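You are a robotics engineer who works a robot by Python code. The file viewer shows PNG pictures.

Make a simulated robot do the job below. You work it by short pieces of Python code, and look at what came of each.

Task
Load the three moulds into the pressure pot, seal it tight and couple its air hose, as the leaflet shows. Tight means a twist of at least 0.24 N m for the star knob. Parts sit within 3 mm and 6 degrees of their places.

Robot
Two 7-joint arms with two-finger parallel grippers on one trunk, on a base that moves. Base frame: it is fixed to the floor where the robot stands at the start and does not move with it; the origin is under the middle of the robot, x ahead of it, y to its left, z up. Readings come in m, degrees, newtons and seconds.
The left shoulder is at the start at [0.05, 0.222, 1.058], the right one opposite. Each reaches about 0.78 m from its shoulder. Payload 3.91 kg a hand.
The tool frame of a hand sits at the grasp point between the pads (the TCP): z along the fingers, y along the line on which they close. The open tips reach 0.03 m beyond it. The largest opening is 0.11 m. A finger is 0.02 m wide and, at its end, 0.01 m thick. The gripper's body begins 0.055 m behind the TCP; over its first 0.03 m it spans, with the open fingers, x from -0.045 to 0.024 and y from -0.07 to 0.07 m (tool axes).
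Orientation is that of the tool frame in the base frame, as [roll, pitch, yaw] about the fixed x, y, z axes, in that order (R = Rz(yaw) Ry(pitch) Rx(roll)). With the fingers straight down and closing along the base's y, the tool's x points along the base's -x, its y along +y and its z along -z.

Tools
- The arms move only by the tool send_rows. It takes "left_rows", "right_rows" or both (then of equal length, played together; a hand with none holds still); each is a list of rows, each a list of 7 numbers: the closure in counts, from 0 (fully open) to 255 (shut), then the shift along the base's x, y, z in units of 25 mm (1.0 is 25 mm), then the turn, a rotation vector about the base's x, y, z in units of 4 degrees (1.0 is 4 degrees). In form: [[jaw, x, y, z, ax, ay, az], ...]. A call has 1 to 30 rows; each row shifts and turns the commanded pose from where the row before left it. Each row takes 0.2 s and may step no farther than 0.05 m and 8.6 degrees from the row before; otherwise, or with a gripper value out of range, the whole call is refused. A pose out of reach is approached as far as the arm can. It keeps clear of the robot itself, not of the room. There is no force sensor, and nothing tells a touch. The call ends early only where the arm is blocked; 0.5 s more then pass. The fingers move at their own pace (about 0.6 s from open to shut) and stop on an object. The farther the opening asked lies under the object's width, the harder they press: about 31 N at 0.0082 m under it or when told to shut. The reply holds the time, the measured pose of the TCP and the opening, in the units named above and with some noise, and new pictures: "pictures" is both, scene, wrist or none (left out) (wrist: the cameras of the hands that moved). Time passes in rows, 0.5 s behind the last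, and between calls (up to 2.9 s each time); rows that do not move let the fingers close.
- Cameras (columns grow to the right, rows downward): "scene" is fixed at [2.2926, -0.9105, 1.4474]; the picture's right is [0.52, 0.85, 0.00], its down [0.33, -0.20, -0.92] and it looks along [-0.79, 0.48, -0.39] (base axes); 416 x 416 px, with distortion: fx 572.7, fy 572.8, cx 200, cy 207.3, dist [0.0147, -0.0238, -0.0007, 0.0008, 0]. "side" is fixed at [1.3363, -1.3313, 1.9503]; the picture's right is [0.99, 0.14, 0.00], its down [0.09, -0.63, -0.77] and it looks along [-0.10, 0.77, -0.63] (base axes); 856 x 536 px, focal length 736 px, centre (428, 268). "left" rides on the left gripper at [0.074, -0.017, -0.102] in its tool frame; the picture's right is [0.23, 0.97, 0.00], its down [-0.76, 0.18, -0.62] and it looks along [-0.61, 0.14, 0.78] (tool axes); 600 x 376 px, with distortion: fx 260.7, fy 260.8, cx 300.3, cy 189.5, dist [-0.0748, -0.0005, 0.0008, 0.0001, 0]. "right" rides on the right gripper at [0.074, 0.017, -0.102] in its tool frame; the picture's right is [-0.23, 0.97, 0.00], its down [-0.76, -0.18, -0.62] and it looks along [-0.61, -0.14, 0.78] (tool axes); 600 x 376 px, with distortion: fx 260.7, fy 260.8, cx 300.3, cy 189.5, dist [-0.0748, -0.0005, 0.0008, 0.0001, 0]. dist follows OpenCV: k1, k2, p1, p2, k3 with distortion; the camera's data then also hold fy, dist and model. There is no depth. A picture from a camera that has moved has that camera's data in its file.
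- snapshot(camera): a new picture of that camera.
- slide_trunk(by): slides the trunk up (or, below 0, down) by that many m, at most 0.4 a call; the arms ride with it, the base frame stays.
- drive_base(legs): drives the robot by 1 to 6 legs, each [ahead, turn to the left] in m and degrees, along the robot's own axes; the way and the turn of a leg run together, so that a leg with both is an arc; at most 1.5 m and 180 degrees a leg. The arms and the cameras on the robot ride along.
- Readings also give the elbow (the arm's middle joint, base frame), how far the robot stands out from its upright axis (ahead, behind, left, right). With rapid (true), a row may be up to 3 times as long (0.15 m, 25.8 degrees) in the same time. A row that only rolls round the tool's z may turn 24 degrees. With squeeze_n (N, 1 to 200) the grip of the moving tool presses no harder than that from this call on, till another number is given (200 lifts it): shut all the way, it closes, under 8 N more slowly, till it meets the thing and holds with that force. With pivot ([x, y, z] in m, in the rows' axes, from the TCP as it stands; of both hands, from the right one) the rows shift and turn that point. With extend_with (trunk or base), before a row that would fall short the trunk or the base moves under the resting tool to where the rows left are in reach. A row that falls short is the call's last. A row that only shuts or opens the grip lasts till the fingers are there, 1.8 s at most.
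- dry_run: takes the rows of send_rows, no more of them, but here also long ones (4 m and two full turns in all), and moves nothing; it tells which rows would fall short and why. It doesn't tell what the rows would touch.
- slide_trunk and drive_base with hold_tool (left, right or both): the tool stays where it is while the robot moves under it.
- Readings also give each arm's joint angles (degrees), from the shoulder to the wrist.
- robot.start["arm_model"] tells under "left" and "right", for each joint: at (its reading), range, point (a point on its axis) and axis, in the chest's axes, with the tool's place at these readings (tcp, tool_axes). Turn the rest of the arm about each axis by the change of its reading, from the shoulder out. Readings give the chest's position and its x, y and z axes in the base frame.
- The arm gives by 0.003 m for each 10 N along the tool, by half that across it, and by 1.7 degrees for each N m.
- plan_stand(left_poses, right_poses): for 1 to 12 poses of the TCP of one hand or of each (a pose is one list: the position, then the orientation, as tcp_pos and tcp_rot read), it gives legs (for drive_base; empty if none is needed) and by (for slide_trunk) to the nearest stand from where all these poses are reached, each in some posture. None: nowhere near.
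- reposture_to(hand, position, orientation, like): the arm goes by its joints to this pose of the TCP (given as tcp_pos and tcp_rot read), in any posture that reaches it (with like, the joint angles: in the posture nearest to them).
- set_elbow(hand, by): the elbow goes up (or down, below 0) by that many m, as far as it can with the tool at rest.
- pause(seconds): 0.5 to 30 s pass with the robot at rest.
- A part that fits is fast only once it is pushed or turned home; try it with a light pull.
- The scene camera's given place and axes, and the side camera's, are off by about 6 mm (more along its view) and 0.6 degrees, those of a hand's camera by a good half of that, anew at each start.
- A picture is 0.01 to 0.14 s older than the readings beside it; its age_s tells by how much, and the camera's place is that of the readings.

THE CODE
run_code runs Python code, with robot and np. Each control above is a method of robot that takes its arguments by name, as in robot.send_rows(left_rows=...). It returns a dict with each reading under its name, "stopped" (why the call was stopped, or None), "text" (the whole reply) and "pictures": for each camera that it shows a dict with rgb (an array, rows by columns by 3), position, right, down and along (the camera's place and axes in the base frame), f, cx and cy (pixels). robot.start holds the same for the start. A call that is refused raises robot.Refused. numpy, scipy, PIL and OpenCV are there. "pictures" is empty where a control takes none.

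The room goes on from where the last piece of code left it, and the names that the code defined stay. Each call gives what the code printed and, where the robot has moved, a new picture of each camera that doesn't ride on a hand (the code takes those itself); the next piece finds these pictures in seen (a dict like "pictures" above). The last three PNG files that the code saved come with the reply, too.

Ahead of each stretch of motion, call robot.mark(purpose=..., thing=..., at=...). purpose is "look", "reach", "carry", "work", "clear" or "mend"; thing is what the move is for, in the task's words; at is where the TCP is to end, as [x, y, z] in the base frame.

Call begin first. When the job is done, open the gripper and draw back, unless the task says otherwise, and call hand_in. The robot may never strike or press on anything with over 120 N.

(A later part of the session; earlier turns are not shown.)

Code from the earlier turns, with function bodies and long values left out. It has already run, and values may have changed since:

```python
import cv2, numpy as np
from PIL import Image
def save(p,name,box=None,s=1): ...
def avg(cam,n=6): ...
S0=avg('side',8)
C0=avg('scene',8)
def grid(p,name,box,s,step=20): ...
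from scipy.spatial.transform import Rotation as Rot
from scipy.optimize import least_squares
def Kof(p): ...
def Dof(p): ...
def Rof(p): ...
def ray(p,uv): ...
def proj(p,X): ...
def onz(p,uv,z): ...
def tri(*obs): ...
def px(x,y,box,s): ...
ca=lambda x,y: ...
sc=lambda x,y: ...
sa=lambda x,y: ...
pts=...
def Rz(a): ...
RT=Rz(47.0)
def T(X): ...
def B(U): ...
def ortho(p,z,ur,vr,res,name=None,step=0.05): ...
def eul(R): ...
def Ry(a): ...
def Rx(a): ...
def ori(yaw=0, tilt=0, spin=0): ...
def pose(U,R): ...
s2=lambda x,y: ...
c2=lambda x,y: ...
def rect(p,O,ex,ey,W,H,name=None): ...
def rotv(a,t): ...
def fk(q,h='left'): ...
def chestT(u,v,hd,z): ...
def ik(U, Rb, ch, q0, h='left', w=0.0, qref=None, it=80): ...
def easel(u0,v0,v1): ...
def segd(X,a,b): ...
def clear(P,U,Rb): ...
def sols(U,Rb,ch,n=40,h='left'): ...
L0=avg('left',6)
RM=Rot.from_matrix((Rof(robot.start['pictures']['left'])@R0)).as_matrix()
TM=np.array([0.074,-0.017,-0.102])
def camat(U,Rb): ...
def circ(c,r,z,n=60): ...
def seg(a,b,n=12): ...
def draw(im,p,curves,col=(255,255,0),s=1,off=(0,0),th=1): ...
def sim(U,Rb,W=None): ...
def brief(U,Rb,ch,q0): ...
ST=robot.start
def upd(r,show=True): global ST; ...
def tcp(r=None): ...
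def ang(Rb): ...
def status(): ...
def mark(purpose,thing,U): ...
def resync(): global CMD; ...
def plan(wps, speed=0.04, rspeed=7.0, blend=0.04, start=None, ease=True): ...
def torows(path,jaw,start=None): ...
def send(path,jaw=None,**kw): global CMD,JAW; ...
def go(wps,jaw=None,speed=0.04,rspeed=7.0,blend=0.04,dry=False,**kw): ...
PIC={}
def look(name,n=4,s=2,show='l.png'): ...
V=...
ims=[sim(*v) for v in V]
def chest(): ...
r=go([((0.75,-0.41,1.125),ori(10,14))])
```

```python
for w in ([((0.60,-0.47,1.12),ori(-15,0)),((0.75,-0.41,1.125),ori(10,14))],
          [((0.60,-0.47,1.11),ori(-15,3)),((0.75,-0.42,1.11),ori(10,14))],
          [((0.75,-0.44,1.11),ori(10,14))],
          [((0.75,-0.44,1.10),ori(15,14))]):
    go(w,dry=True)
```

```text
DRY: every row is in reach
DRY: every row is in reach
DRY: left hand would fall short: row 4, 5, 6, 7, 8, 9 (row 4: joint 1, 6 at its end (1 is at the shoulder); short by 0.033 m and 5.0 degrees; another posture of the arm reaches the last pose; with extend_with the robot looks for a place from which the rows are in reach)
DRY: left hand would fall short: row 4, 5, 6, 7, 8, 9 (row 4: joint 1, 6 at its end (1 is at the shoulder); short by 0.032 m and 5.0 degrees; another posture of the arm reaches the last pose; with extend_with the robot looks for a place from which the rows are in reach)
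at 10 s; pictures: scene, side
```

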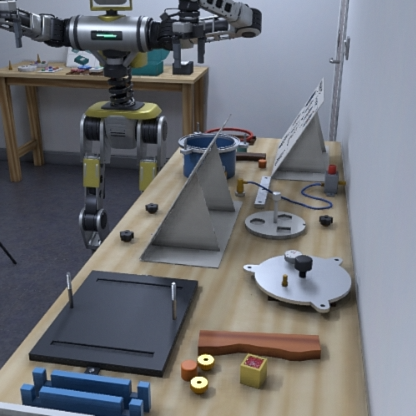

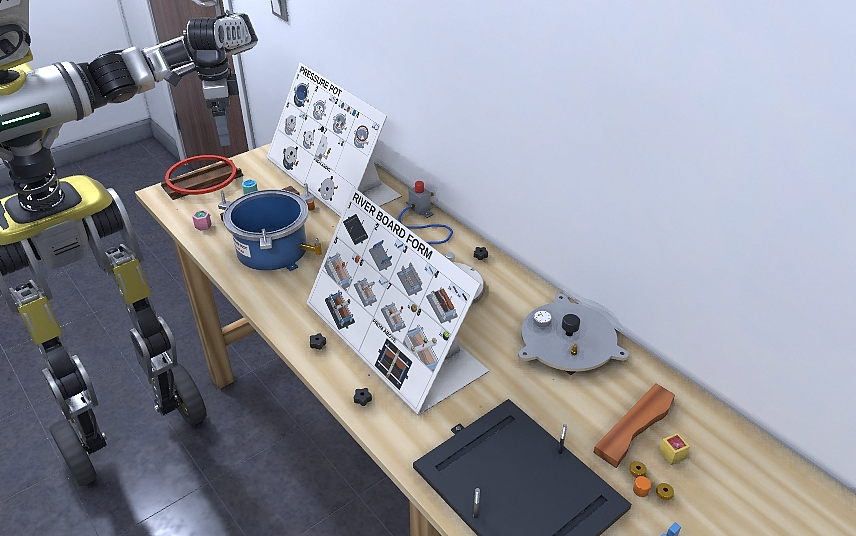

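```python
mark('look','leaflet',(0.75,-0.41,1.125))
r=go([((0.60,-0.47,1.12),ori(-15,0)),((0.75,-0.41,1.125),ori(10,14))])
if r:
    p=look('leaf',10)
    rect(p,B((0.921,-0.08,1.07)),B((0,-0.445,0)),B((-0.15,0,-0.27)),1500,1040,'a.png')
```

```text
t 12.3 stopped None tcp [ 0.7505 -0.4096  1.1261] yaw,tu,tv [10.1  13.43  2.68] w 0.1102 q [114.2, 104.4, -90.9, 100.9, -106.8, 114.0, -90.4] elb [ 0.665 -0.157  1.199]
   base [ 0.1489 -0.1599] -89.4 chest [ 0.1489 -0.1597  1.2202]
   err mm [0.5 0.4 1.1] rot [0.23 0.35 0.17]
    ["left joints allow a turn about the tool's z of: [80.0, -260.0]"]
   cam-derived tcp [ 0.7496 -0.4095  1.1259] [10.19 13.57  2.68]
at 12 s; pictures: scene, side, l.png, a.png
```

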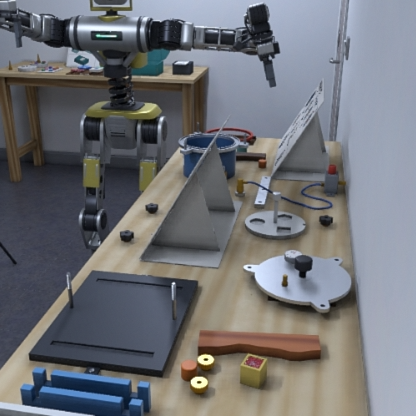

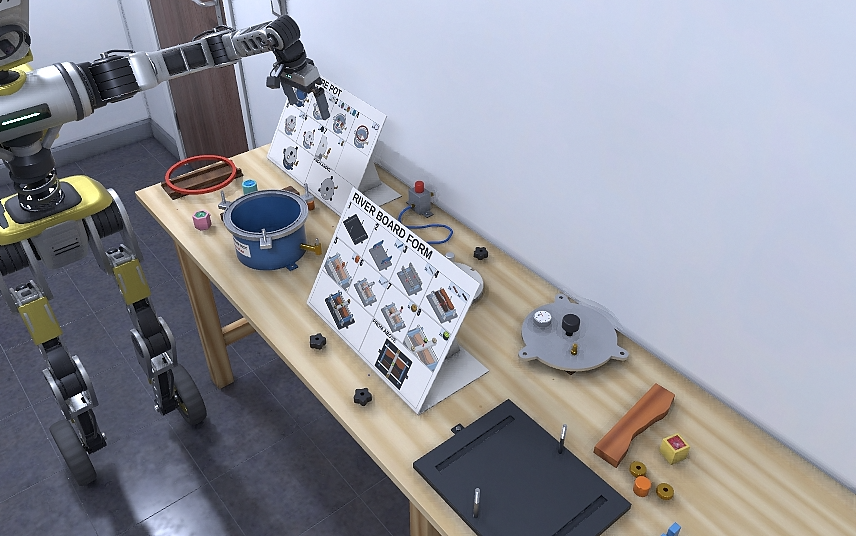

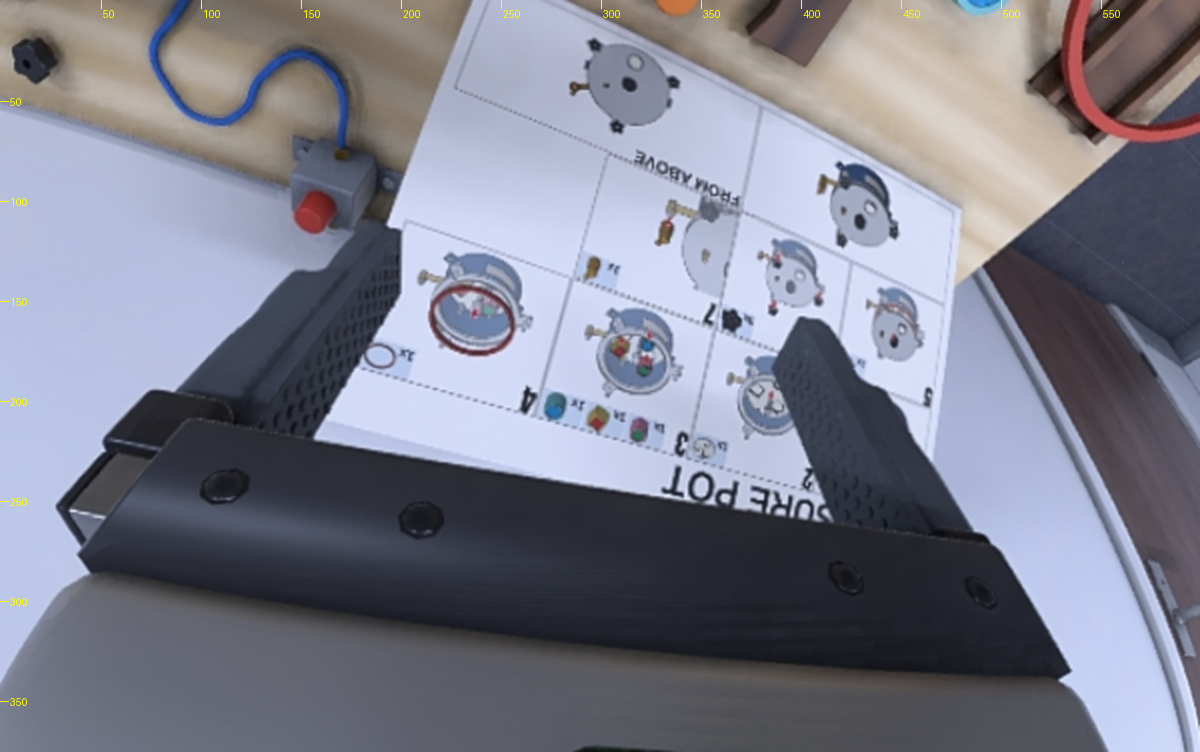

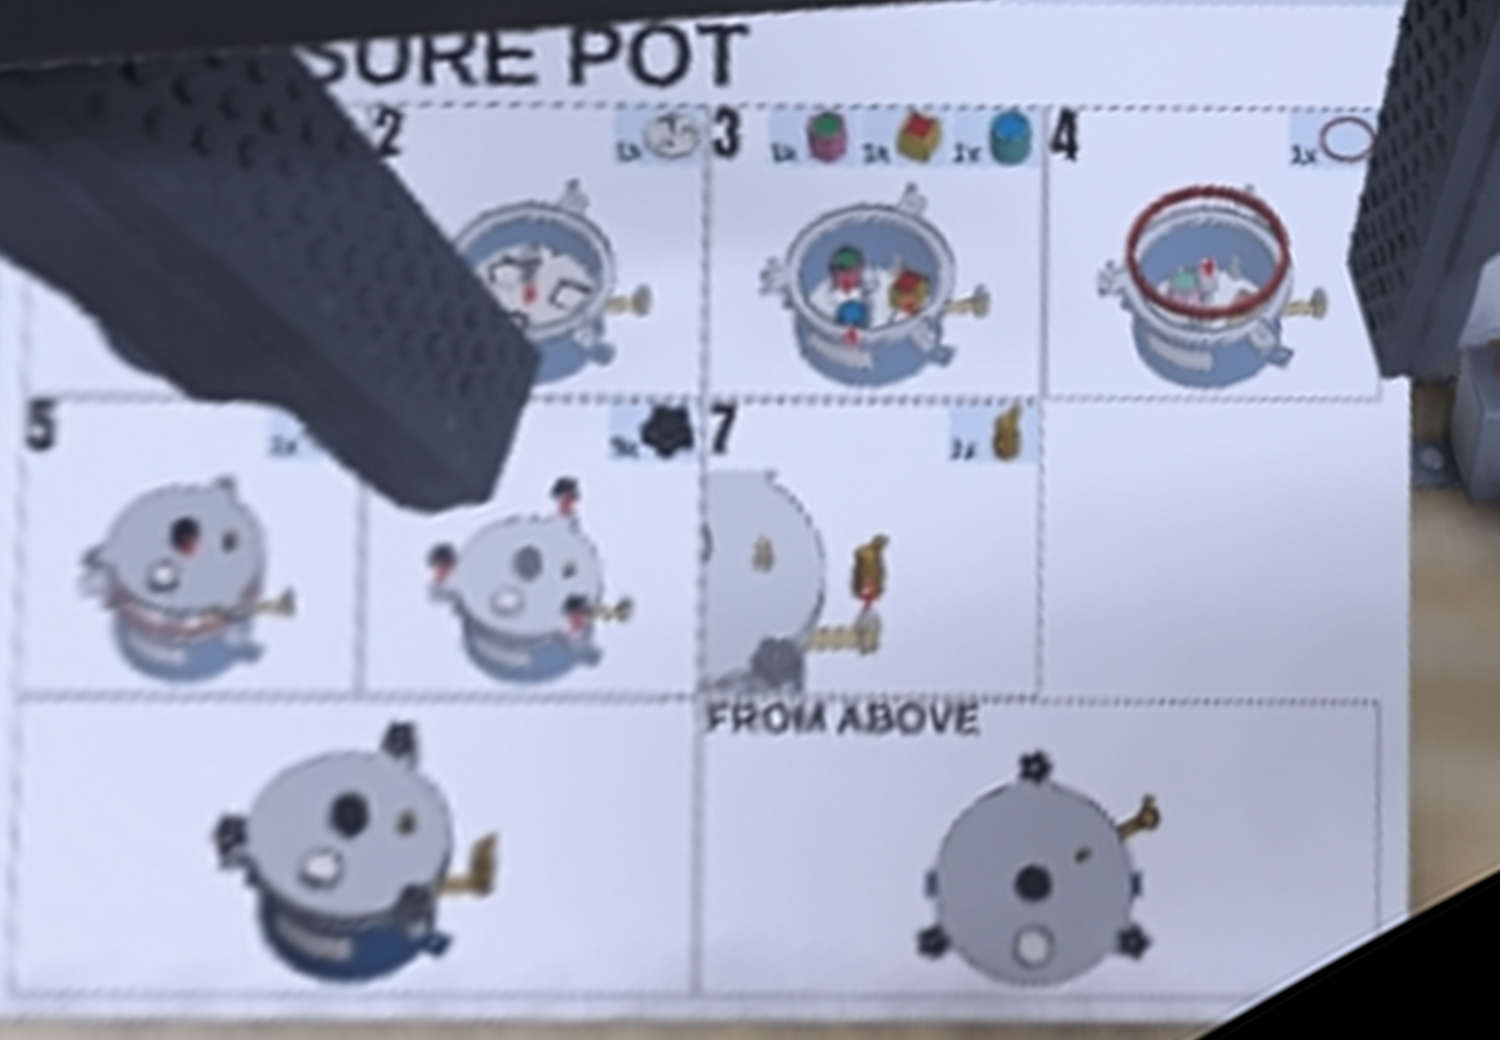

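```python
def drive(legs):
    r=upd(robot.drive_base(legs=legs)); resync(); return r
mark('reach','mould rack',(0.815,-0.887,0.905))
r=drive([[0.40,0]])
look('rack0')
def predict(wps,q=None,ch=None,every=3):
    q=np.array(ST['left_joint angles']) if q is None else q; path=plan(wps)
    for i,(U,Rb) in enumerate(path):
        if i%every==every-1 or i==len(path)-1: print(U.round(3),end=' '); q=brief(U,Rb,ch or chest(),q)
        else: q=ik(U,Rb,ch or chest(),q)[0]
    return q
predict([((0.79,-0.86,1.04),ori(-45)),((0.815,-0.887,0.905),ori(-45))]);
```

```text
t 15.1 stopped None tcp [ 0.7528 -0.8115  1.126 ] yaw,tu,tv [10.1  13.53  2.69] w 0.1102 q [114.2, 104.4, -91.0, 101.0, -106.9, 114.0, -90.3] elb [ 0.667 -0.556  1.197]
   base [ 0.1544 -0.567 ] -89.3 chest [ 0.1526 -0.5624  1.2205]
   cam-derived tcp [ 0.7549 -0.8123  1.1256] [10.08 13.75  2.63]
[ 0.763 -0.825  1.102] [ 113.  104.  -94.   96. -104.  107. -107.] err 0.0000 elbow [ 0.669 -0.56   1.199] {'e1': 0.238, 'e2': 0.097, 'wall': 0.208, 'pot': 0.209}
[ 0.776 -0.842  1.073] [ 111.  101.  -99.   88. -100.  100. -129.] err 0.0000 elbow [ 0.671 -0.571  1.204] {'e1': 0.24, 'e2': 0.075, 'wall': 0.172, 'pot': 0.213}
[ 0.789 -0.858  1.04 ] [ 109.   97. -104.   78.  -93.   94. -152.] err 0.0000 elbow [ 0.673 -0.594  1.211] {'e1': 0.246, 'e2': 0.058, 'wall': 0.143, 'pot': 0.216}
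[ 0.808 -0.879  0.944] [  99.   88. -118.   65.  -81.   73. -160.] err 0.0001 elbow [ 0.672 -0.637  1.216] {'e1': 0.259, 'e2': 0.046, 'wall': 0.123, 'pot': 0.22}
[ 0.815 -0.887  0.905] [  92.   82. -122.   57.  -72.   65. -165.] err 0.0000 elbow [ 0.668 -0.668  1.212] {'e1': 0.271, 'e2': 0.06, 'wall': 0.116, 'pot': 0.22}
at 15 s; pictures: scene, side, l.png
```

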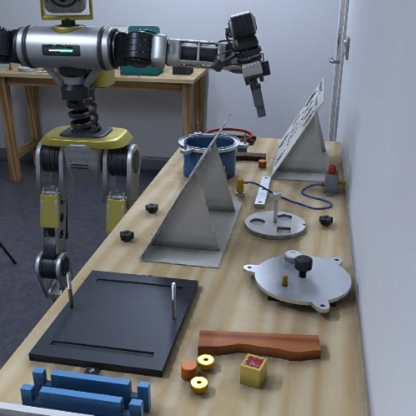

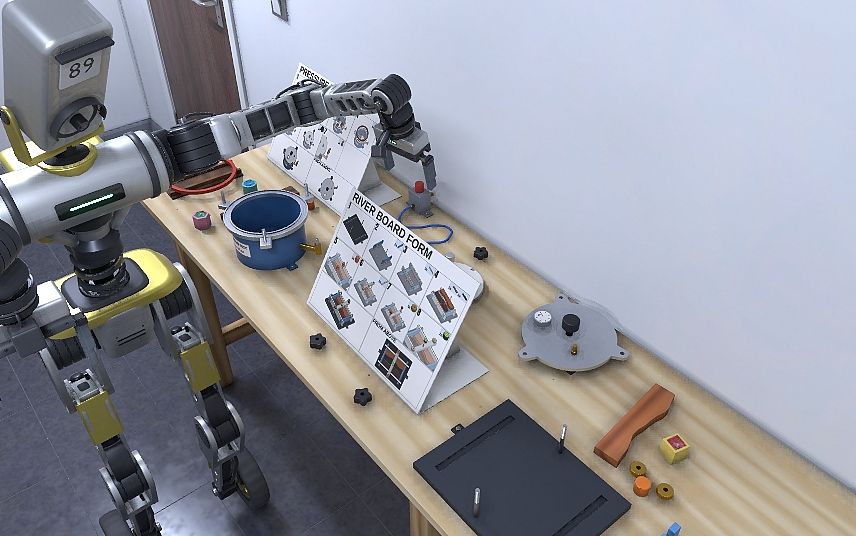

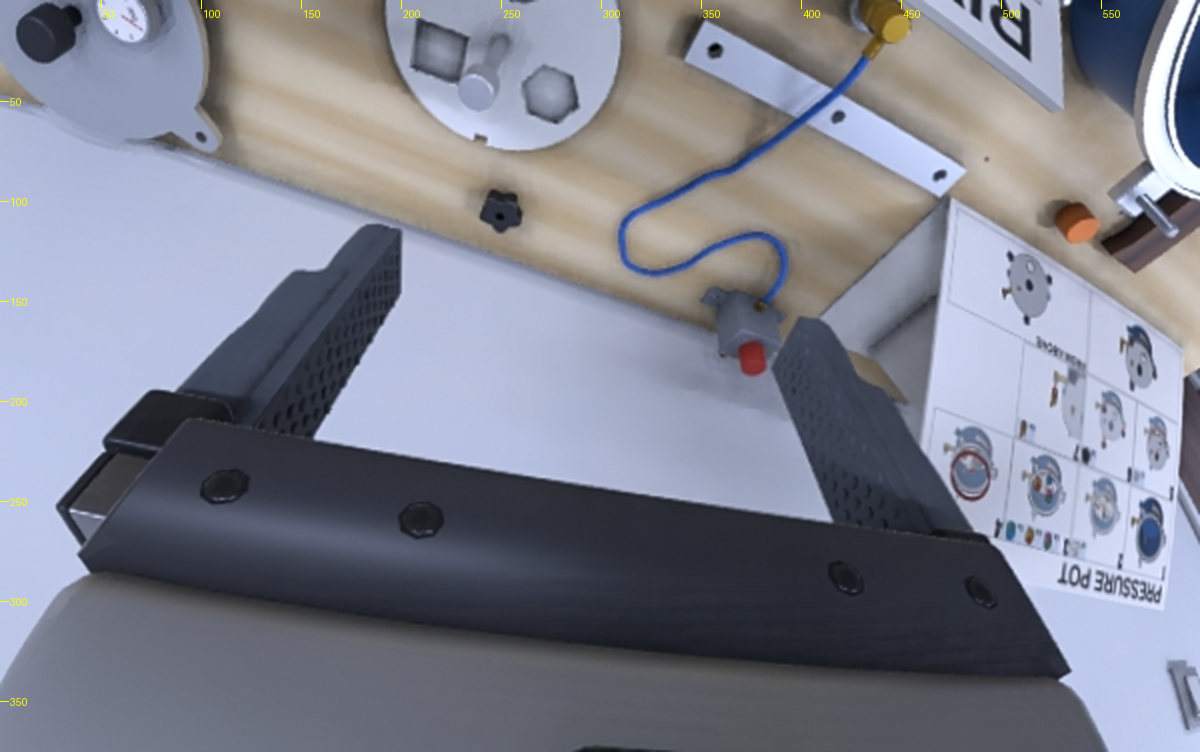

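```python
def jw(w): return float(np.clip(255*(1-w/0.1102),0,255))
mark('reach','mould rack',(0.815,-0.887,0.905))
r=go([((0.80,-0.865,1.08),ori(-12,4)),((0.815,-0.887,0.99),ori(-22))],jaw=jw(0.075))
if r: look('rack1',6)
def realclear():
    q=ST['left_joint angles']; c,Rc=chest(); x,R,P,A=fk(q); U,Rb=tcp(); print('fk err',((Rc@x+c-U)*1000).round(1),{k:tuple(map(float,v)) for k,v in clear(P@Rc.T+c,U,Rb).items()})
realclear(); predict([((0.815,-0.887,0.90),ori(-22))]);
```

```text
t 17.4 stopped None tcp [ 0.8177 -0.8868  0.9941] yaw,tu,tv [-21.7    0.24  -0.2 ] w 0.0751 q [97.6, 87.6, -106.3, 62.5, -85.8, 82.1, -137.8] elb [ 0.673 -0.639  1.217]
   base [ 0.1543 -0.5674] -89.3 chest [ 0.1526 -0.5626  1.2205]
   err mm [2.7 0.2 4.1] rot [-0.2  -0.24  0.3 ]
    ["left joints allow a turn about the tool's z of: [30.0, -310.0]"]
   cam-derived tcp [ 0.8172 -0.887   0.9925] [-21.56   0.39  -0.08]
fk err [-1.2 -0.9 -1.3] {'e1': (0.264, 0.307), 'e2': (0.101, 0.05), 'wall': (0.145, 0.127), 'pot': (0.222, 0.317)}
[ 0.815 -0.887  0.912] [  87.   83. -114.   57.  -75.   67. -141.] err 0.0000 elbow [ 0.669 -0.662  1.209] {'e1': 0.267, 'e2': 0.051, 'wall': 0.129, 'pot': 0.219}
[ 0.815 -0.887  0.9  ] [  85.   82. -115.   56.  -73.   65. -142.] err 0.0000 elbow [ 0.668 -0.668  1.206] {'e1': 0.269, 'e2': 0.057, 'wall': 0.129, 'pot': 0.218}
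at 17 s; pictures: scene, side, l.png
```

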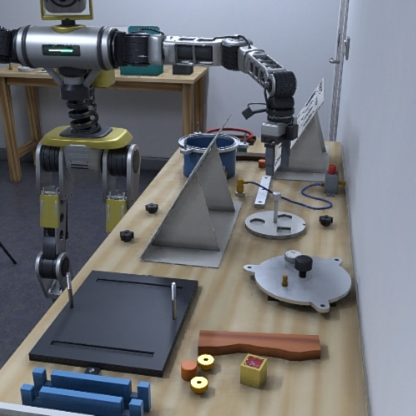

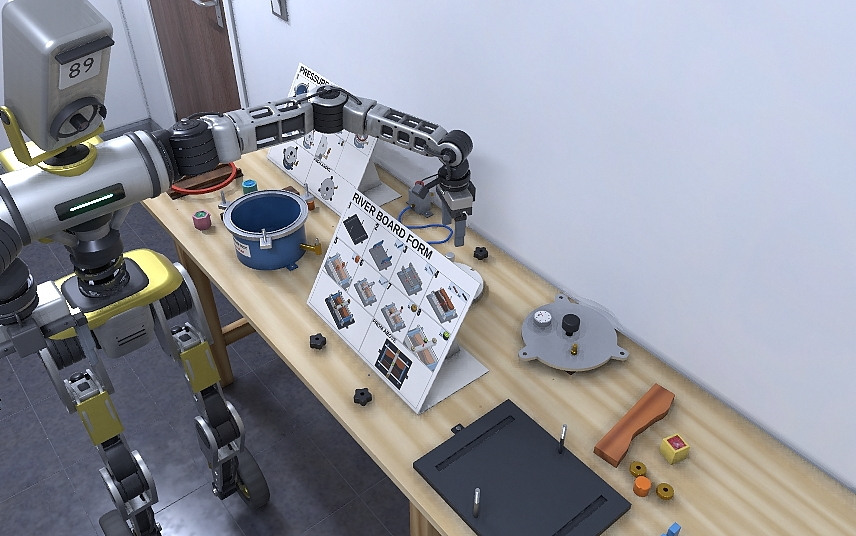

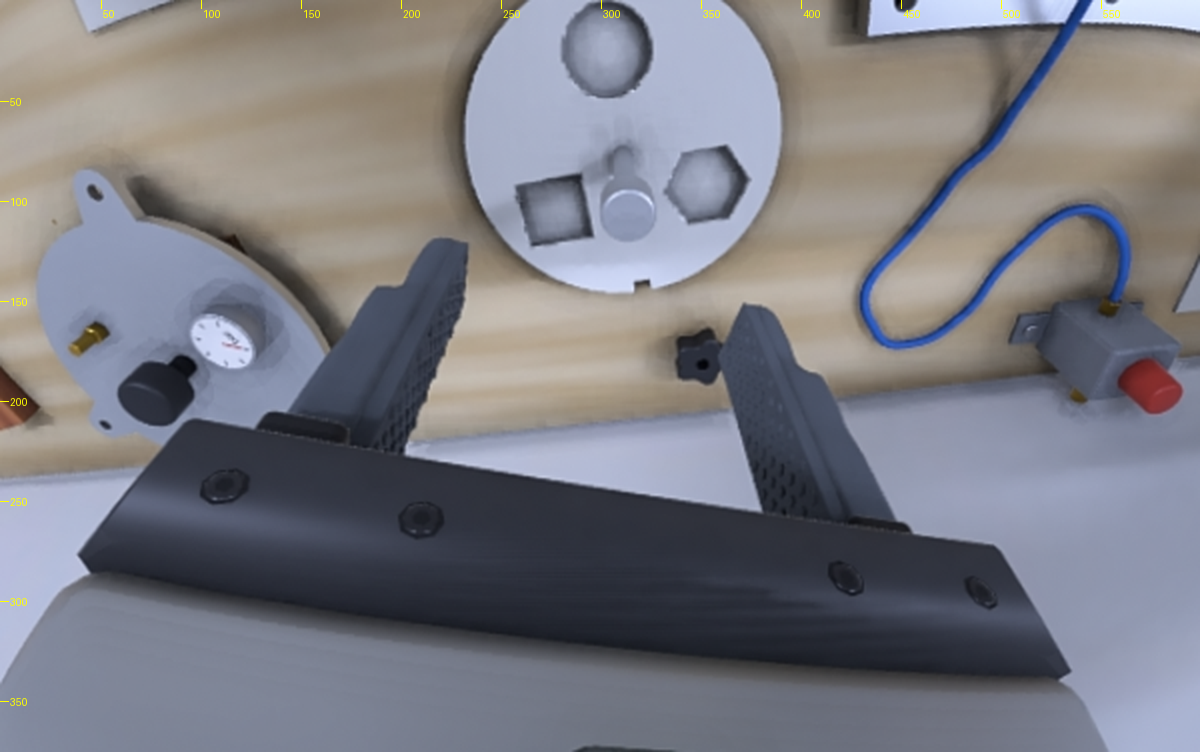

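```python
L0['tcp']=tcp(robot.start); PIC['start']=L0; PIC['S']=S0; PIC['C']=C0
h=lambda x,y:(x/2-0.5,y/2-0.5)
def blob(p,uv,r=4,dark=True):
    g=p['rgb'].astype(float).mean(2); g=cv2.resize(g,None,fx=4,fy=4,interpolation=cv2.INTER_CUBIC); c=np.array(uv,float)
    for it in range(6):
        x,y=(c+0.5)*4-0.5; R_=int(r*4); x0=max(0,int(round(x))-R_); y0=max(0,int(round(y))-R_); w=g[y0:int(round(y))+R_+1,x0:int(round(x))+R_+1]
        Y,X=np.mgrid[y0:y0+w.shape[0],x0:x0+w.shape[1]]; d=np.hypot(X-x,Y-y); m=d<=R_
        if not dark: w=-w
        bg=np.median(w[m&(d>0.75*R_)]); lo=w[m].min(); wt=np.clip((bg-w)/(bg-lo+1e-6)-0.35,0,0.35)*m
        c=(np.array([(wt*X).sum(),(wt*Y).sum()])/wt.sum()+0.5)/4-0.5
    return tuple(c)
OBS={} # name -> {view:(uv,sigma)}
def ob(name,view,uv,r=None,sig=0.5):
    if r: uv=blob(PIC[view],uv,r); sig=min(sig,0.35)
    OBS.setdefault(name,{})[view]=(tuple(uv),sig)
def sheet(items,name,half=14,s=6,cols=9):
    tiles=[]
    for lab,view,uv in items:
        M=np.array([[s,0,half*s-uv[0]*s],[0,s,half*s-uv[1]*s]],float)
        t=cv2.warpAffine(PIC[view]['rgb'],M,(2*half*s,2*half*s),flags=cv2.INTER_CUBIC)
        t=(255*(t/255.)**0.7).astype(np.uint8); c=half*s
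        cv2.line(t,(c-4,c),(c+4,c),(255,0,0),1); cv2.line(t,(c,c-4),(c,c+4),(255,0,0),1); cv2.putText(t,lab+' '+view,(2,12),0,0.4,(255,255,0),1); tiles.append(t)
    while len(tiles)%cols: tiles.append(np.zeros_like(tiles[0]))
    Image.fromarray(np.vstack([np.hstack(tiles[i:i+cols]) for i in range(0,len(tiles),cols)])).save(name)
for n,l in dict(kC=[('leaf',32,60),('rack0',499,216),('rack1',702,364)],kA=[('pot1',72,226),('pot2',197,159)],
 b1=[('pot2',433,384),('rack0',715,50)],b2=[('pot2',518,369),('rack0',838,117)],b3=[('pot2',608,354),('rack0',939,175)],
 h2=[('rack0',201,137),('rack1',104,425)],h1=[('rack1',94,192)],sp1=[('rack0',986,159),('pot2',777,277)],sp2=[('pot1',1000,73),('pot2',892,43),('start',634,365)],
 lk=[('leaf',629,84),('pot1',777,477),('pot2',744,371),('rack0',1029,285)],lk2=[('leaf',859,222),('pot1',1021,465),('pot2',939,358),('start',789,508)]).items():
    for v,x,y in l: ob(n,v,h(x,y),r=3.5 if n[0] in 'ks' else 5)
for n,l in dict(red=[('leaf',314,213),('rack0',752,361),('rack1',1159,393)],orange=[('pot2',741,315),('rack0',1079,227)],rk=[('rack0',477,93),('rack1',628,216)],
 s2=[('pot1',886,178),('pot2',782,91)],s3=[('pot2',654,357),('rack0',1171,231)],s1=[('pot2',456,166)],lBL=[('pot1',1112,380),('pot2',1018,294),('leaf',961,208),('rack0',1184,347)],lBR=[('pot2',641,355),('rack0',949,198)],
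 lTL=[('pot2',1127,580),('rack0',1163,609)],e2BL=[('pot1',277,241),('pot2',356,174)],gauge=[('rack0',123,14),('rack1',222,341)],
 sqA=[('rack0',418,19),('rack1',516,185)],sqB=[('rack0',411,73),('rack1',531,246)]).items():
    for v,x,y in l: ob(n,v,h(x,y),sig=0.7)
for n,k in dict(kC='knobC top',kA='knobA top',h1='lid h1',h2='lid h2',h3='lid h3',red='reg top',orange='orange',rk='rack knob top',s1='stud1',s2='stud2',s3='stud3',gauge='gauge').items():
    ob(n,'C',pts[k][0],sig=0.7); ob(n,'S',pts[k][1],sig=0.7)
ob('lBL','S',sa(549,432),sig=0.7); ob('lTL','S',sa(680,52),sig=0.7); ob('lTL','C',ca(1116,42),sig=1); ob('sp1','S',sa(812,705),r=3); ob('sp2','S',sa(189,637),r=3)
ob('lk','S',px(538,1072,(260,55),8),r=4); ob('lk2','S',px(251,788,(260,55),8),r=4); ob('e2BL','S',sc(60,498),sig=0.7)
it=[(n,v,o[0]) for n in OBS for v,o in OBS[n].items()]
sheet(it[:45],'a.png'); sheet(it[45:],'b.png')
```

```text
at 17 s; pictures: a.png, b.png
```

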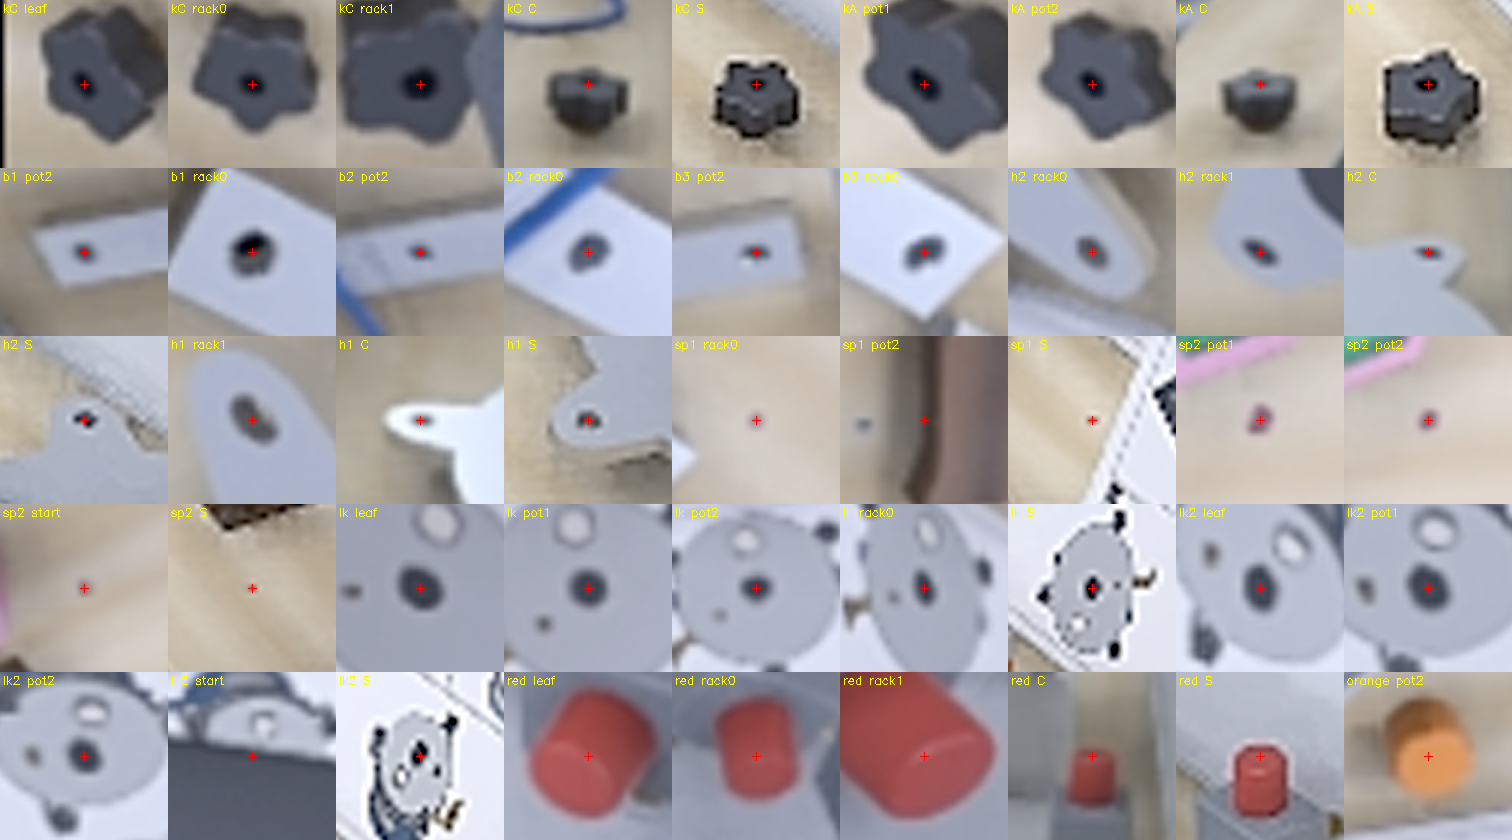

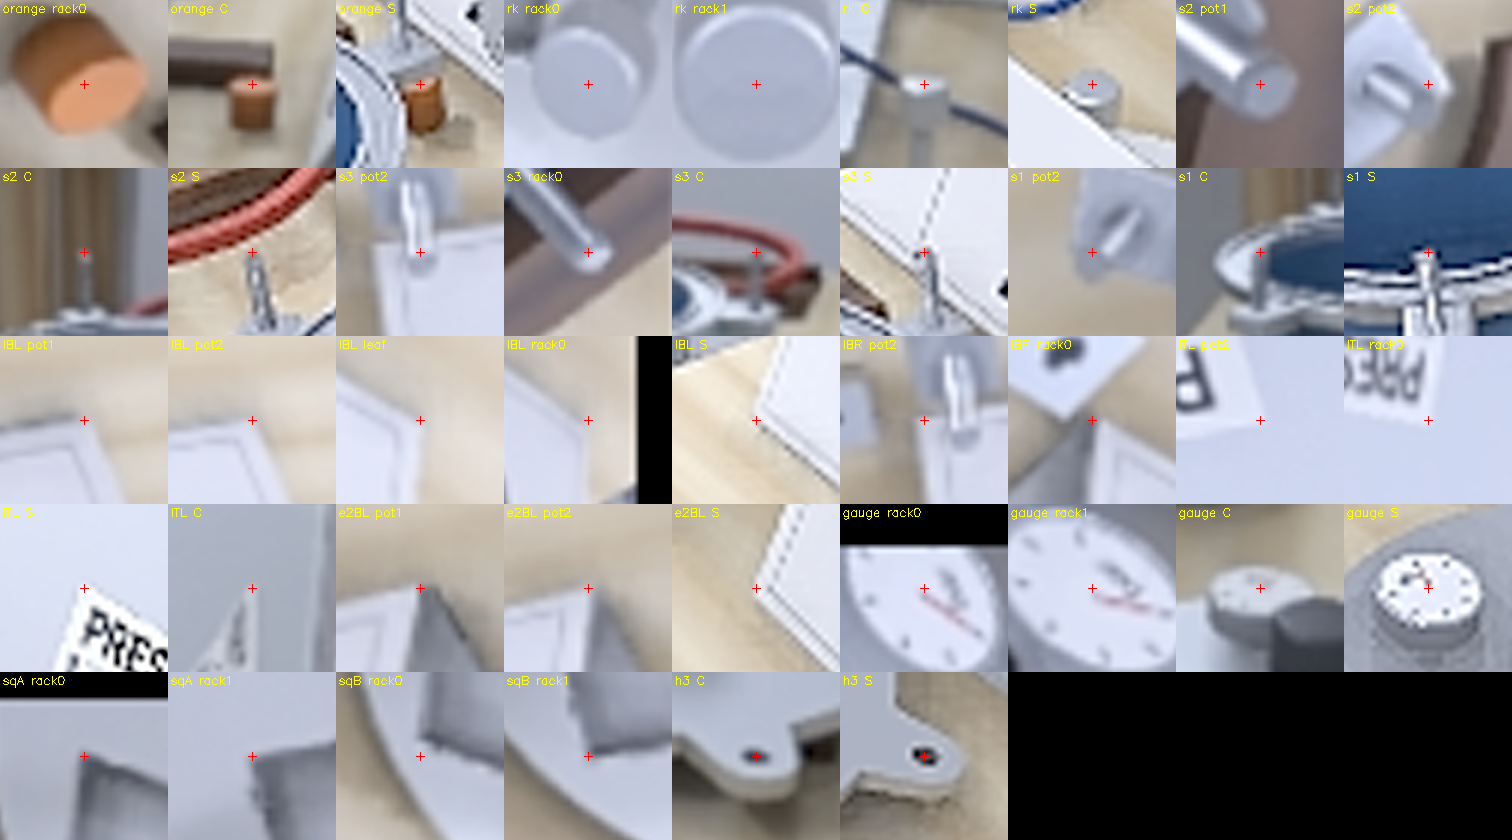

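```python
del OBS['lk2']['start']
ob('sp1','pot2',h(777,277),sig=0.5); ob('sp1','S',sa(812,705),sig=0.7); ob('sp2','S',sa(189,637),sig=0.7)
def shift(n,v,dx,dy): uv,s=OBS[n][v]; OBS[n][v]=((uv[0]+dx/6,uv[1]+dy/6),s)
shift('red','leaf',-10,22);shift('red','rack0',3,22);shift('red','rack1',14,24);shift('orange','pot2',5,8);shift('orange','rack0',12,12);shift('rk','rack1',0,2)
shift('s2','pot1',4,6);shift('s2','pot2',2,20);shift('s3','pot2',2,8);shift('s3','rack0',6,2);shift('s1','pot2',-2,12);shift('rk','rack0',-2,0)
def tooldraw(im,p,curves,**k):
    q=dict(p); q.update(position=B(TM),right=B(RM[0]),down=B(RM[1]),along=B(RM[2])); return draw(im,q,curves,**k)
def zoom(p,box,s,g=0.7):
    im=cv2.resize(p['rgb'][box[1]:box[3],box[0]:box[2]],None,fx=s,fy=s,interpolation=cv2.INTER_CUBIC); return (255*(im/255.)**g).astype(np.uint8)
def fing(w): return [np.array([(x,sg*w/2,z) for x,z in[(-0.01,-0.04),(-0.01,0.03),(0.01,0.03),(0.01,-0.04)]]) for sg in(-1,1)]
box=(140,95,450,240); ims=[]
for n in('leaf','rack1'):
    ims.append(tooldraw(zoom(PIC[n],box,5,0.55),PIC[n],fing(PIC[n]['w']),s=5,off=box[:2]))
Image.fromarray(np.vstack(ims)).save('a.png')
```

```text
at 17 s; pictures: a.png
```

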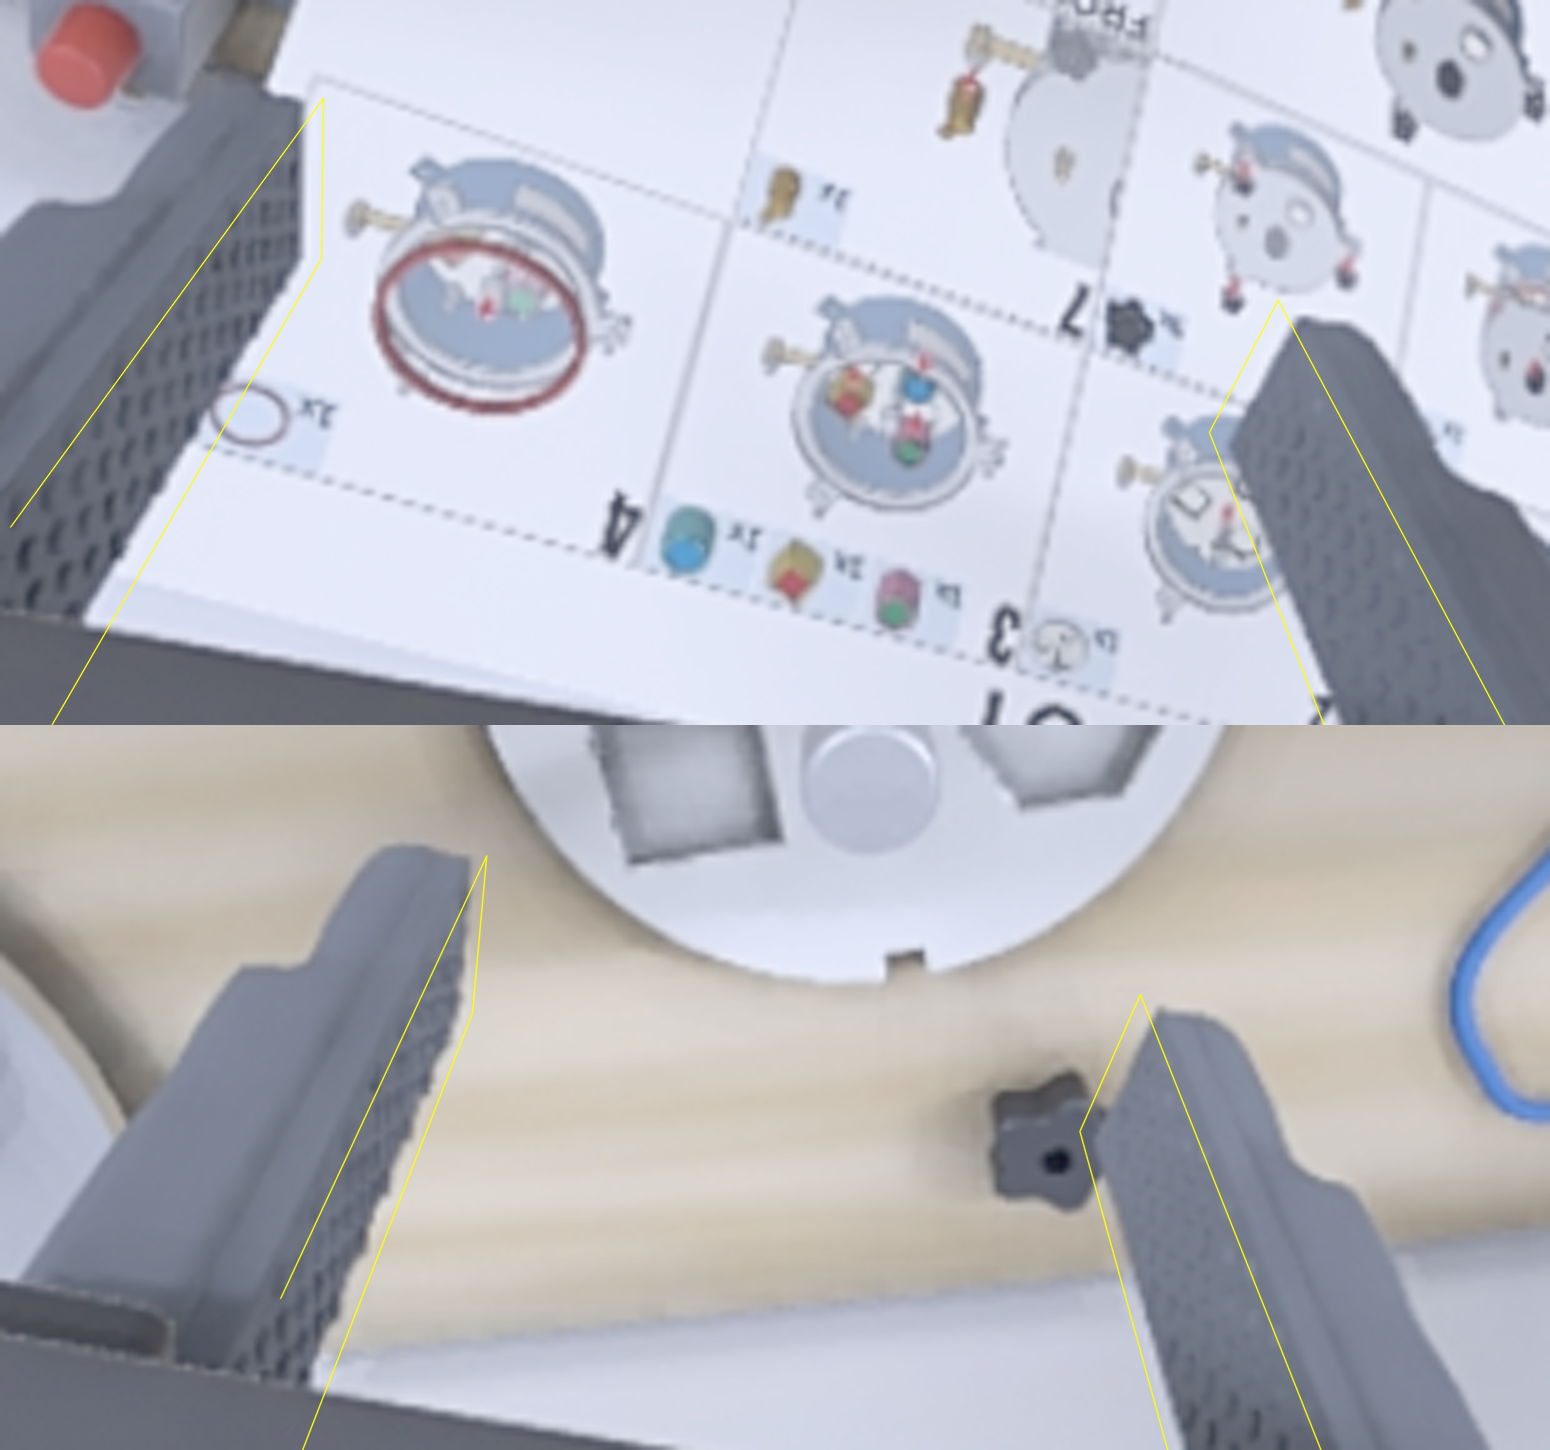

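```python
f5=lambda x,y:px(x,y,(140,95),5)
FO=[(0.1102,1,-1,f5(303,100)),(0.1102,-1,-1,f5(301,258)),(0.1102,1,1,f5(1299,318)),(0.1102,-1,1,f5(1229,443)),(0.0751,1,-1,f5(470,133)),(0.0751,1,1,f5(1160,286)),(0.0751,-1,1,f5(1094,415))]
def meanpose(p):
    Rb=Rof(p).T@RM; Rb=Rot.from_matrix(Rb).as_matrix(); X=p['position']-Rb@TM; U,R2=p['tcp']
    return (X+B(U))/2,Rot.from_matrix([Rb,R2]).mean().as_matrix()
def ex(v): return Rot.from_rotvec(np.radians(v)).as_matrix()
INTR={k:L0[k] for k in('f','fy','cx','cy','dist')}
def mkcam(X,Rb,he):
    p=dict(INTR); Rc=(RM@ex(he[3:]).T)@Rb.T; p.update(position=X+Rb@(TM+he[:3]/1000),right=Rc[0],down=Rc[1],along=Rc[2]); return p
def fixcam(p0,d):
    p=dict(p0); Rc=Rot.from_matrix(Rof(p0)).as_matrix()@ex(d[3:]).T; p.update(position=p0['position']+d[:3]/1000,right=Rc[0],down=Rc[1],along=Rc[2]); return p
HE=np.zeros(6); CAM={}; PT={}; FG=np.array([10.,1.4,30.])
def BA(verbose=True,ps=0.7,rs_=0.1):
    global HE,FG
    views=sorted({v for n in OBS for v in OBS[n]}); names=[n for n in OBS if len(OBS[n])>1]
    MP={v:meanpose(PIC[v]) for v in views if v not in'SC'}
    X0=[tri(*[(CAM.get(v,PIC[v]),o[0]) for v,o in OBS[n].items()])[0]*1000 for n in names]
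    byv={v:[(i,OBS[n][v]) for i,n in enumerate(names) if v in OBS[n]] for v in views}
    def unpack(x):
        he=x[:6]; fg=x[6:9]; D=x[9:9+6*len(views)].reshape(-1,6); X=x[9+6*len(views):].reshape(-1,3)/1000
        cams={v:(fixcam(PIC[v],d) if v in('S','C') else mkcam(MP[v][0]+d[:3]/1000,ex(d[3:])@MP[v][1],he)) for v,d in zip(views,D)}
        return he,fg,D,X,cams
    def res(x):
        he,fg,D,X,cams=unpack(x); r=[he[:3]/2.5,he[3:]/0.3,(fg-[10,1.4,30])/[0.7,1.5,0.7]]
        for v,d in zip(views,D):
            r+=[d[:3]/6,d[3:]/0.5] if v in('S','C') else [d[:3]/ps,d[3:]/rs_]
            if byv[v]:
                idx=[i for i,o in byv[v]]; r.append(((proj(cams[v],X[idx])-[o[0] for i,o in byv[v]])/np.array([o[1] for i,o in byv[v]])[:,None]).ravel())
        c=mkcam(np.zeros(3),np.eye(3),he)
        r.append(((proj(c,[(sx*fg[0]/1000,sy*(w/2+fg[1]/1000),fg[2]/1000) for w,sx,sy,uv in FO])-[f[3] for f in FO])/0.6).ravel())
        return np.concatenate(r)
    x0=np.r_[HE,FG,np.zeros(6*len(views)),np.ravel(X0)]
    s=least_squares(res,x0,loss='soft_l1',f_scale=1.5); he,fg,D,X,cams=unpack(s.x); HE=he.copy(); FG=fg.copy()
    cov=np.linalg.inv(s.jac.T@s.jac); sd=np.sqrt(np.diag(cov))
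    for v in views: CAM[v]=dict(cams[v],rgb=PIC[v]['rgb'])
    for i,n in enumerate(names): PT[n]=T(X[i])
    print('he',he.round(2),'sd',sd[:6].round(2),'fg',fg.round(2),'rms',np.sqrt(np.mean(s.fun**2)).round(2))
    if verbose:
        for v,d in zip(views,D): print(v,T(d[:3]).round(1),T(d[3:]).round(2))
        for i,n in enumerate(names): print(n,PT[n].round(4),{v:round(float(np.linalg.norm(proj(cams[v],X[i])[0]-o[0])),1) for v,o in OBS[n].items()})
BA()
```

```text
he [-0.07  0.87  2.32  0.5  -0.24 -0.22] sd [0.84 0.39 1.3  0.13 0.17 0.08] fg [ 9.63  1.57 29.66] rms 23.15
C [-1.6 -2.1 -0.5] [ 0.13  0.1  -0.28]
S [-3.1 -0.9 -0.2] [ 0.01 -0.23  0.18]
leaf [-0.1 -0.2 -0.1] [-0.01  0.02  0.  ]
pot1 [ 0.6  0.1 -0.4] [-0.03 -0.   -0.  ]
pot2 [0.1 0.5 0.6] [0.04 0.02 0.05]
rack0 [-0.6  0.3  0.4] [ 0.02 -0.02 -0.04]
rack1 [ 0.3 -0.2 -0.6] [-0.02 -0.02  0.07]
start [-0.2 -0.4  0. ] [-0.05  0.02 -0.04]
kC [ 0.9521 -0.8433  0.8248] {'leaf': 0.1, 'rack0': 0.4, 'rack1': 0.4, 'C': 0.6, 'S': 0.4}
kA [ 0.4668 -0.8527  0.8246] {'pot1': 0.2, 'pot2': 0.2, 'C': 0.3, 'S': 0.1}
b1 [ 0.7632 -0.7444  0.8165] {'pot2': 0.0, 'rack0': 0.0}
b2 [ 0.7635 -0.6383  0.8151] {'pot2': 0.0, 'rack0': 0.0}
b3 [ 0.7634 -0.5322  0.814 ] {'pot2': 0.2, 'rack0': 0.1}
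h2 [ 0.9722 -1.0939  0.8279] {'rack0': 1.0, 'rack1': 123.3, 'C': 0.9, 'S': 0.4}
h1 [ 0.7833 -1.1685  0.8281] {'rack1': 0.1, 'C': 0.6, 'S': 0.5}
sp1 [ 0.808  -0.3034  0.6271] {'rack0': 20.2, 'pot2': 1.0, 'S': 14.4}
sp2 [ 0.5081 -0.2456  0.8019] {'pot1': 0.2, 'pot2': 0.3, 'start': 0.2, 'S': 33.4}
lk [ 0.7952 -0.3893  0.8403] {'leaf': 0.1, 'pot1': 0.1, 'pot2': 0.3, 'rack0': 0.2, 'S': 0.3}
lk2 [ 0.8048 -0.1866  0.8558] {'leaf': 0.1, 'pot1': 0.3, 'pot2': 0.3, 'S': 0.3}
red [ 0.9674 -0.578   0.8842] {'leaf': 0.6, 'rack0': 0.9, 'rack1': 0.2, 'C': 0.4, 'S': 0.3}
orange [ 0.737  -0.3857  0.8243] {'pot2': 0.3, 'rack0': 0.4, 'C': 0.8, 'S': 1.8}
rk [ 0.8186 -0.8783  0.8983] {'rack0': 0.8, 'rack1': 0.4, 'C': 0.1, 'S': 0.2}
s2 [ 0.5039 -0.3753  0.9467] {'pot1': 0.4, 'pot2': 0.9, 'C': 0.5, 'S': 0.5}
s3 [ 0.6832 -0.4779  0.9447] {'pot2': 0.3, 'rack0': 0.2, 'C': 0.3, 'S': 0.2}
s1 [ 0.5058 -0.5823  0.9446] {'pot2': 0.3, 'C': 0.5, 'S': 0.7}
lBL [ 0.7749 -0.0807  0.804 ] {'pot1': 0.2, 'pot2': 0.3, 'leaf': 0.1, 'rack0': 0.2, 'S': 0.5}
lBR [ 0.7782 -0.4986  0.8033] {'pot2': 0.2, 'rack0': 0.2}
lTL [ 0.9241 -0.0799  1.0637] {'pot2': 0.1, 'rack0': 0.3, 'S': 0.4, 'C': 0.3}
e2BL [ 0.5198 -0.7209  0.8078] {'pot1': 0.4, 'pot2': 0.5, 'S': 0.4}
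gauge [ 0.8759 -1.1256  0.8496] {'rack0': 0.7, 'rack1': 0.4, 'C': 0.3, 'S': 0.3}
sqA [ 0.8261 -0.9368  0.8144] {'rack0': 0.3, 'rack1': 0.2}
sqB [ 0.8456 -0.928   0.8516] {'rack0': 0.3, 'rack1': 0.2}
h3 [ 0.9435 -1.2965  0.8277] {'C': 0.1, 'S': 0.1}
at 17 s; pictures: none, as the robot has not moved
```

```python
OBS['h3']['rack1']=OBS['h2'].pop('rack1'); del OBS['sp2']['S']; del OBS['sp1']['pot2']; del OBS['sqB']; del OBS['orange']['S']
BA(False); print({k:PT[k].round(4) for k in('rk','s1','s2','s3','h1','h2','h3','kC','kA','sqA','sp1')})
def cam(name):
    if name in CAM: return CAM[name]
    return dict(mkcam(*meanpose(PIC[name]),HE),rgb=PIC[name]['rgb'])
def top(name,z,c,half,res=0.0002,fn=None,curves=(),g=0.8,step=0.02):
    p=cam(name) if isinstance(name,str) else name
    ur=(c[0]-half,c[0]+half); vr=(c[1]-half,c[1]+half); im=ortho(p,z,ur,vr,res); im=(255*(im/255.)**g).astype(np.uint8)
    for cv_ in curves:
        xy=np.c_[(vr[1]-cv_[:,1])/res,(ur[1]-cv_[:,0])/res]; cv2.polylines(im,[(xy*16).round().astype(np.int32)],False,(255,255,0),1,cv2.LINE_AA,4)
    for u in np.arange(np.ceil(ur[0]/step)*step,ur[1],step):
        y=int(round((ur[1]-u)/res)); cv2.line(im,(0,y),(10,y),(255,0,0),1); cv2.putText(im,'%.3f'%u,(12,y+4),0,0.4,(255,0,0),1)
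    for v in np.arange(np.ceil(vr[0]/step)*step,vr[1],step):
        x=int(round((vr[1]-v)/res)); cv2.line(im,(x,0),(x,10),(255,0,0),1); cv2.putText(im,'%.3f'%v,(x-20,22),0,0.4,(255,0,0),1)
    if fn: Image.fromarray(im).save(fn)
    return im
def hs(ims,fn): Image.fromarray(np.hstack(ims)).save(fn)
hs([top(n,0.8145,(0.8186,-0.8783),0.095,0.00025) for n in('rack0','rack1')],'a.png')
hs([top(n,0.92,(0.5643,-0.4785),0.14,0.00035) for n in('pot1','pot2')],'b.png')
```

```text
he [-0.73  0.51  2.7   0.37 -0.08 -0.27] sd [0.82 0.38 1.29 0.12 0.16 0.08] fg [ 9.59  1.4  29.74] rms 0.38
{'rk': array([ 0.8183, -0.878 ,  0.8982]), 's1': array([ 0.5057, -0.5816,  0.9447]), 's2': array([ 0.5038, -0.3756,  0.9472]), 's3': array([ 0.6827, -0.4774,  0.9449]), 'h1': array([ 0.7826, -1.1676,  0.8273]), 'h2': array([ 0.9742, -1.0919,  0.8268]), 'h3': array([ 0.9438, -1.2964,  0.8277]), 'kC': array([ 0.9522, -0.8426,  0.8234]), 'kA': array([ 0.467 , -0.8513,  0.8238]), 'sqA': array([ 0.8231, -0.9345,  0.8216]), 'sp1': array([ 0.7368, -0.4995,  0.8025])}
at 17 s; pictures: a.png, b.png
```

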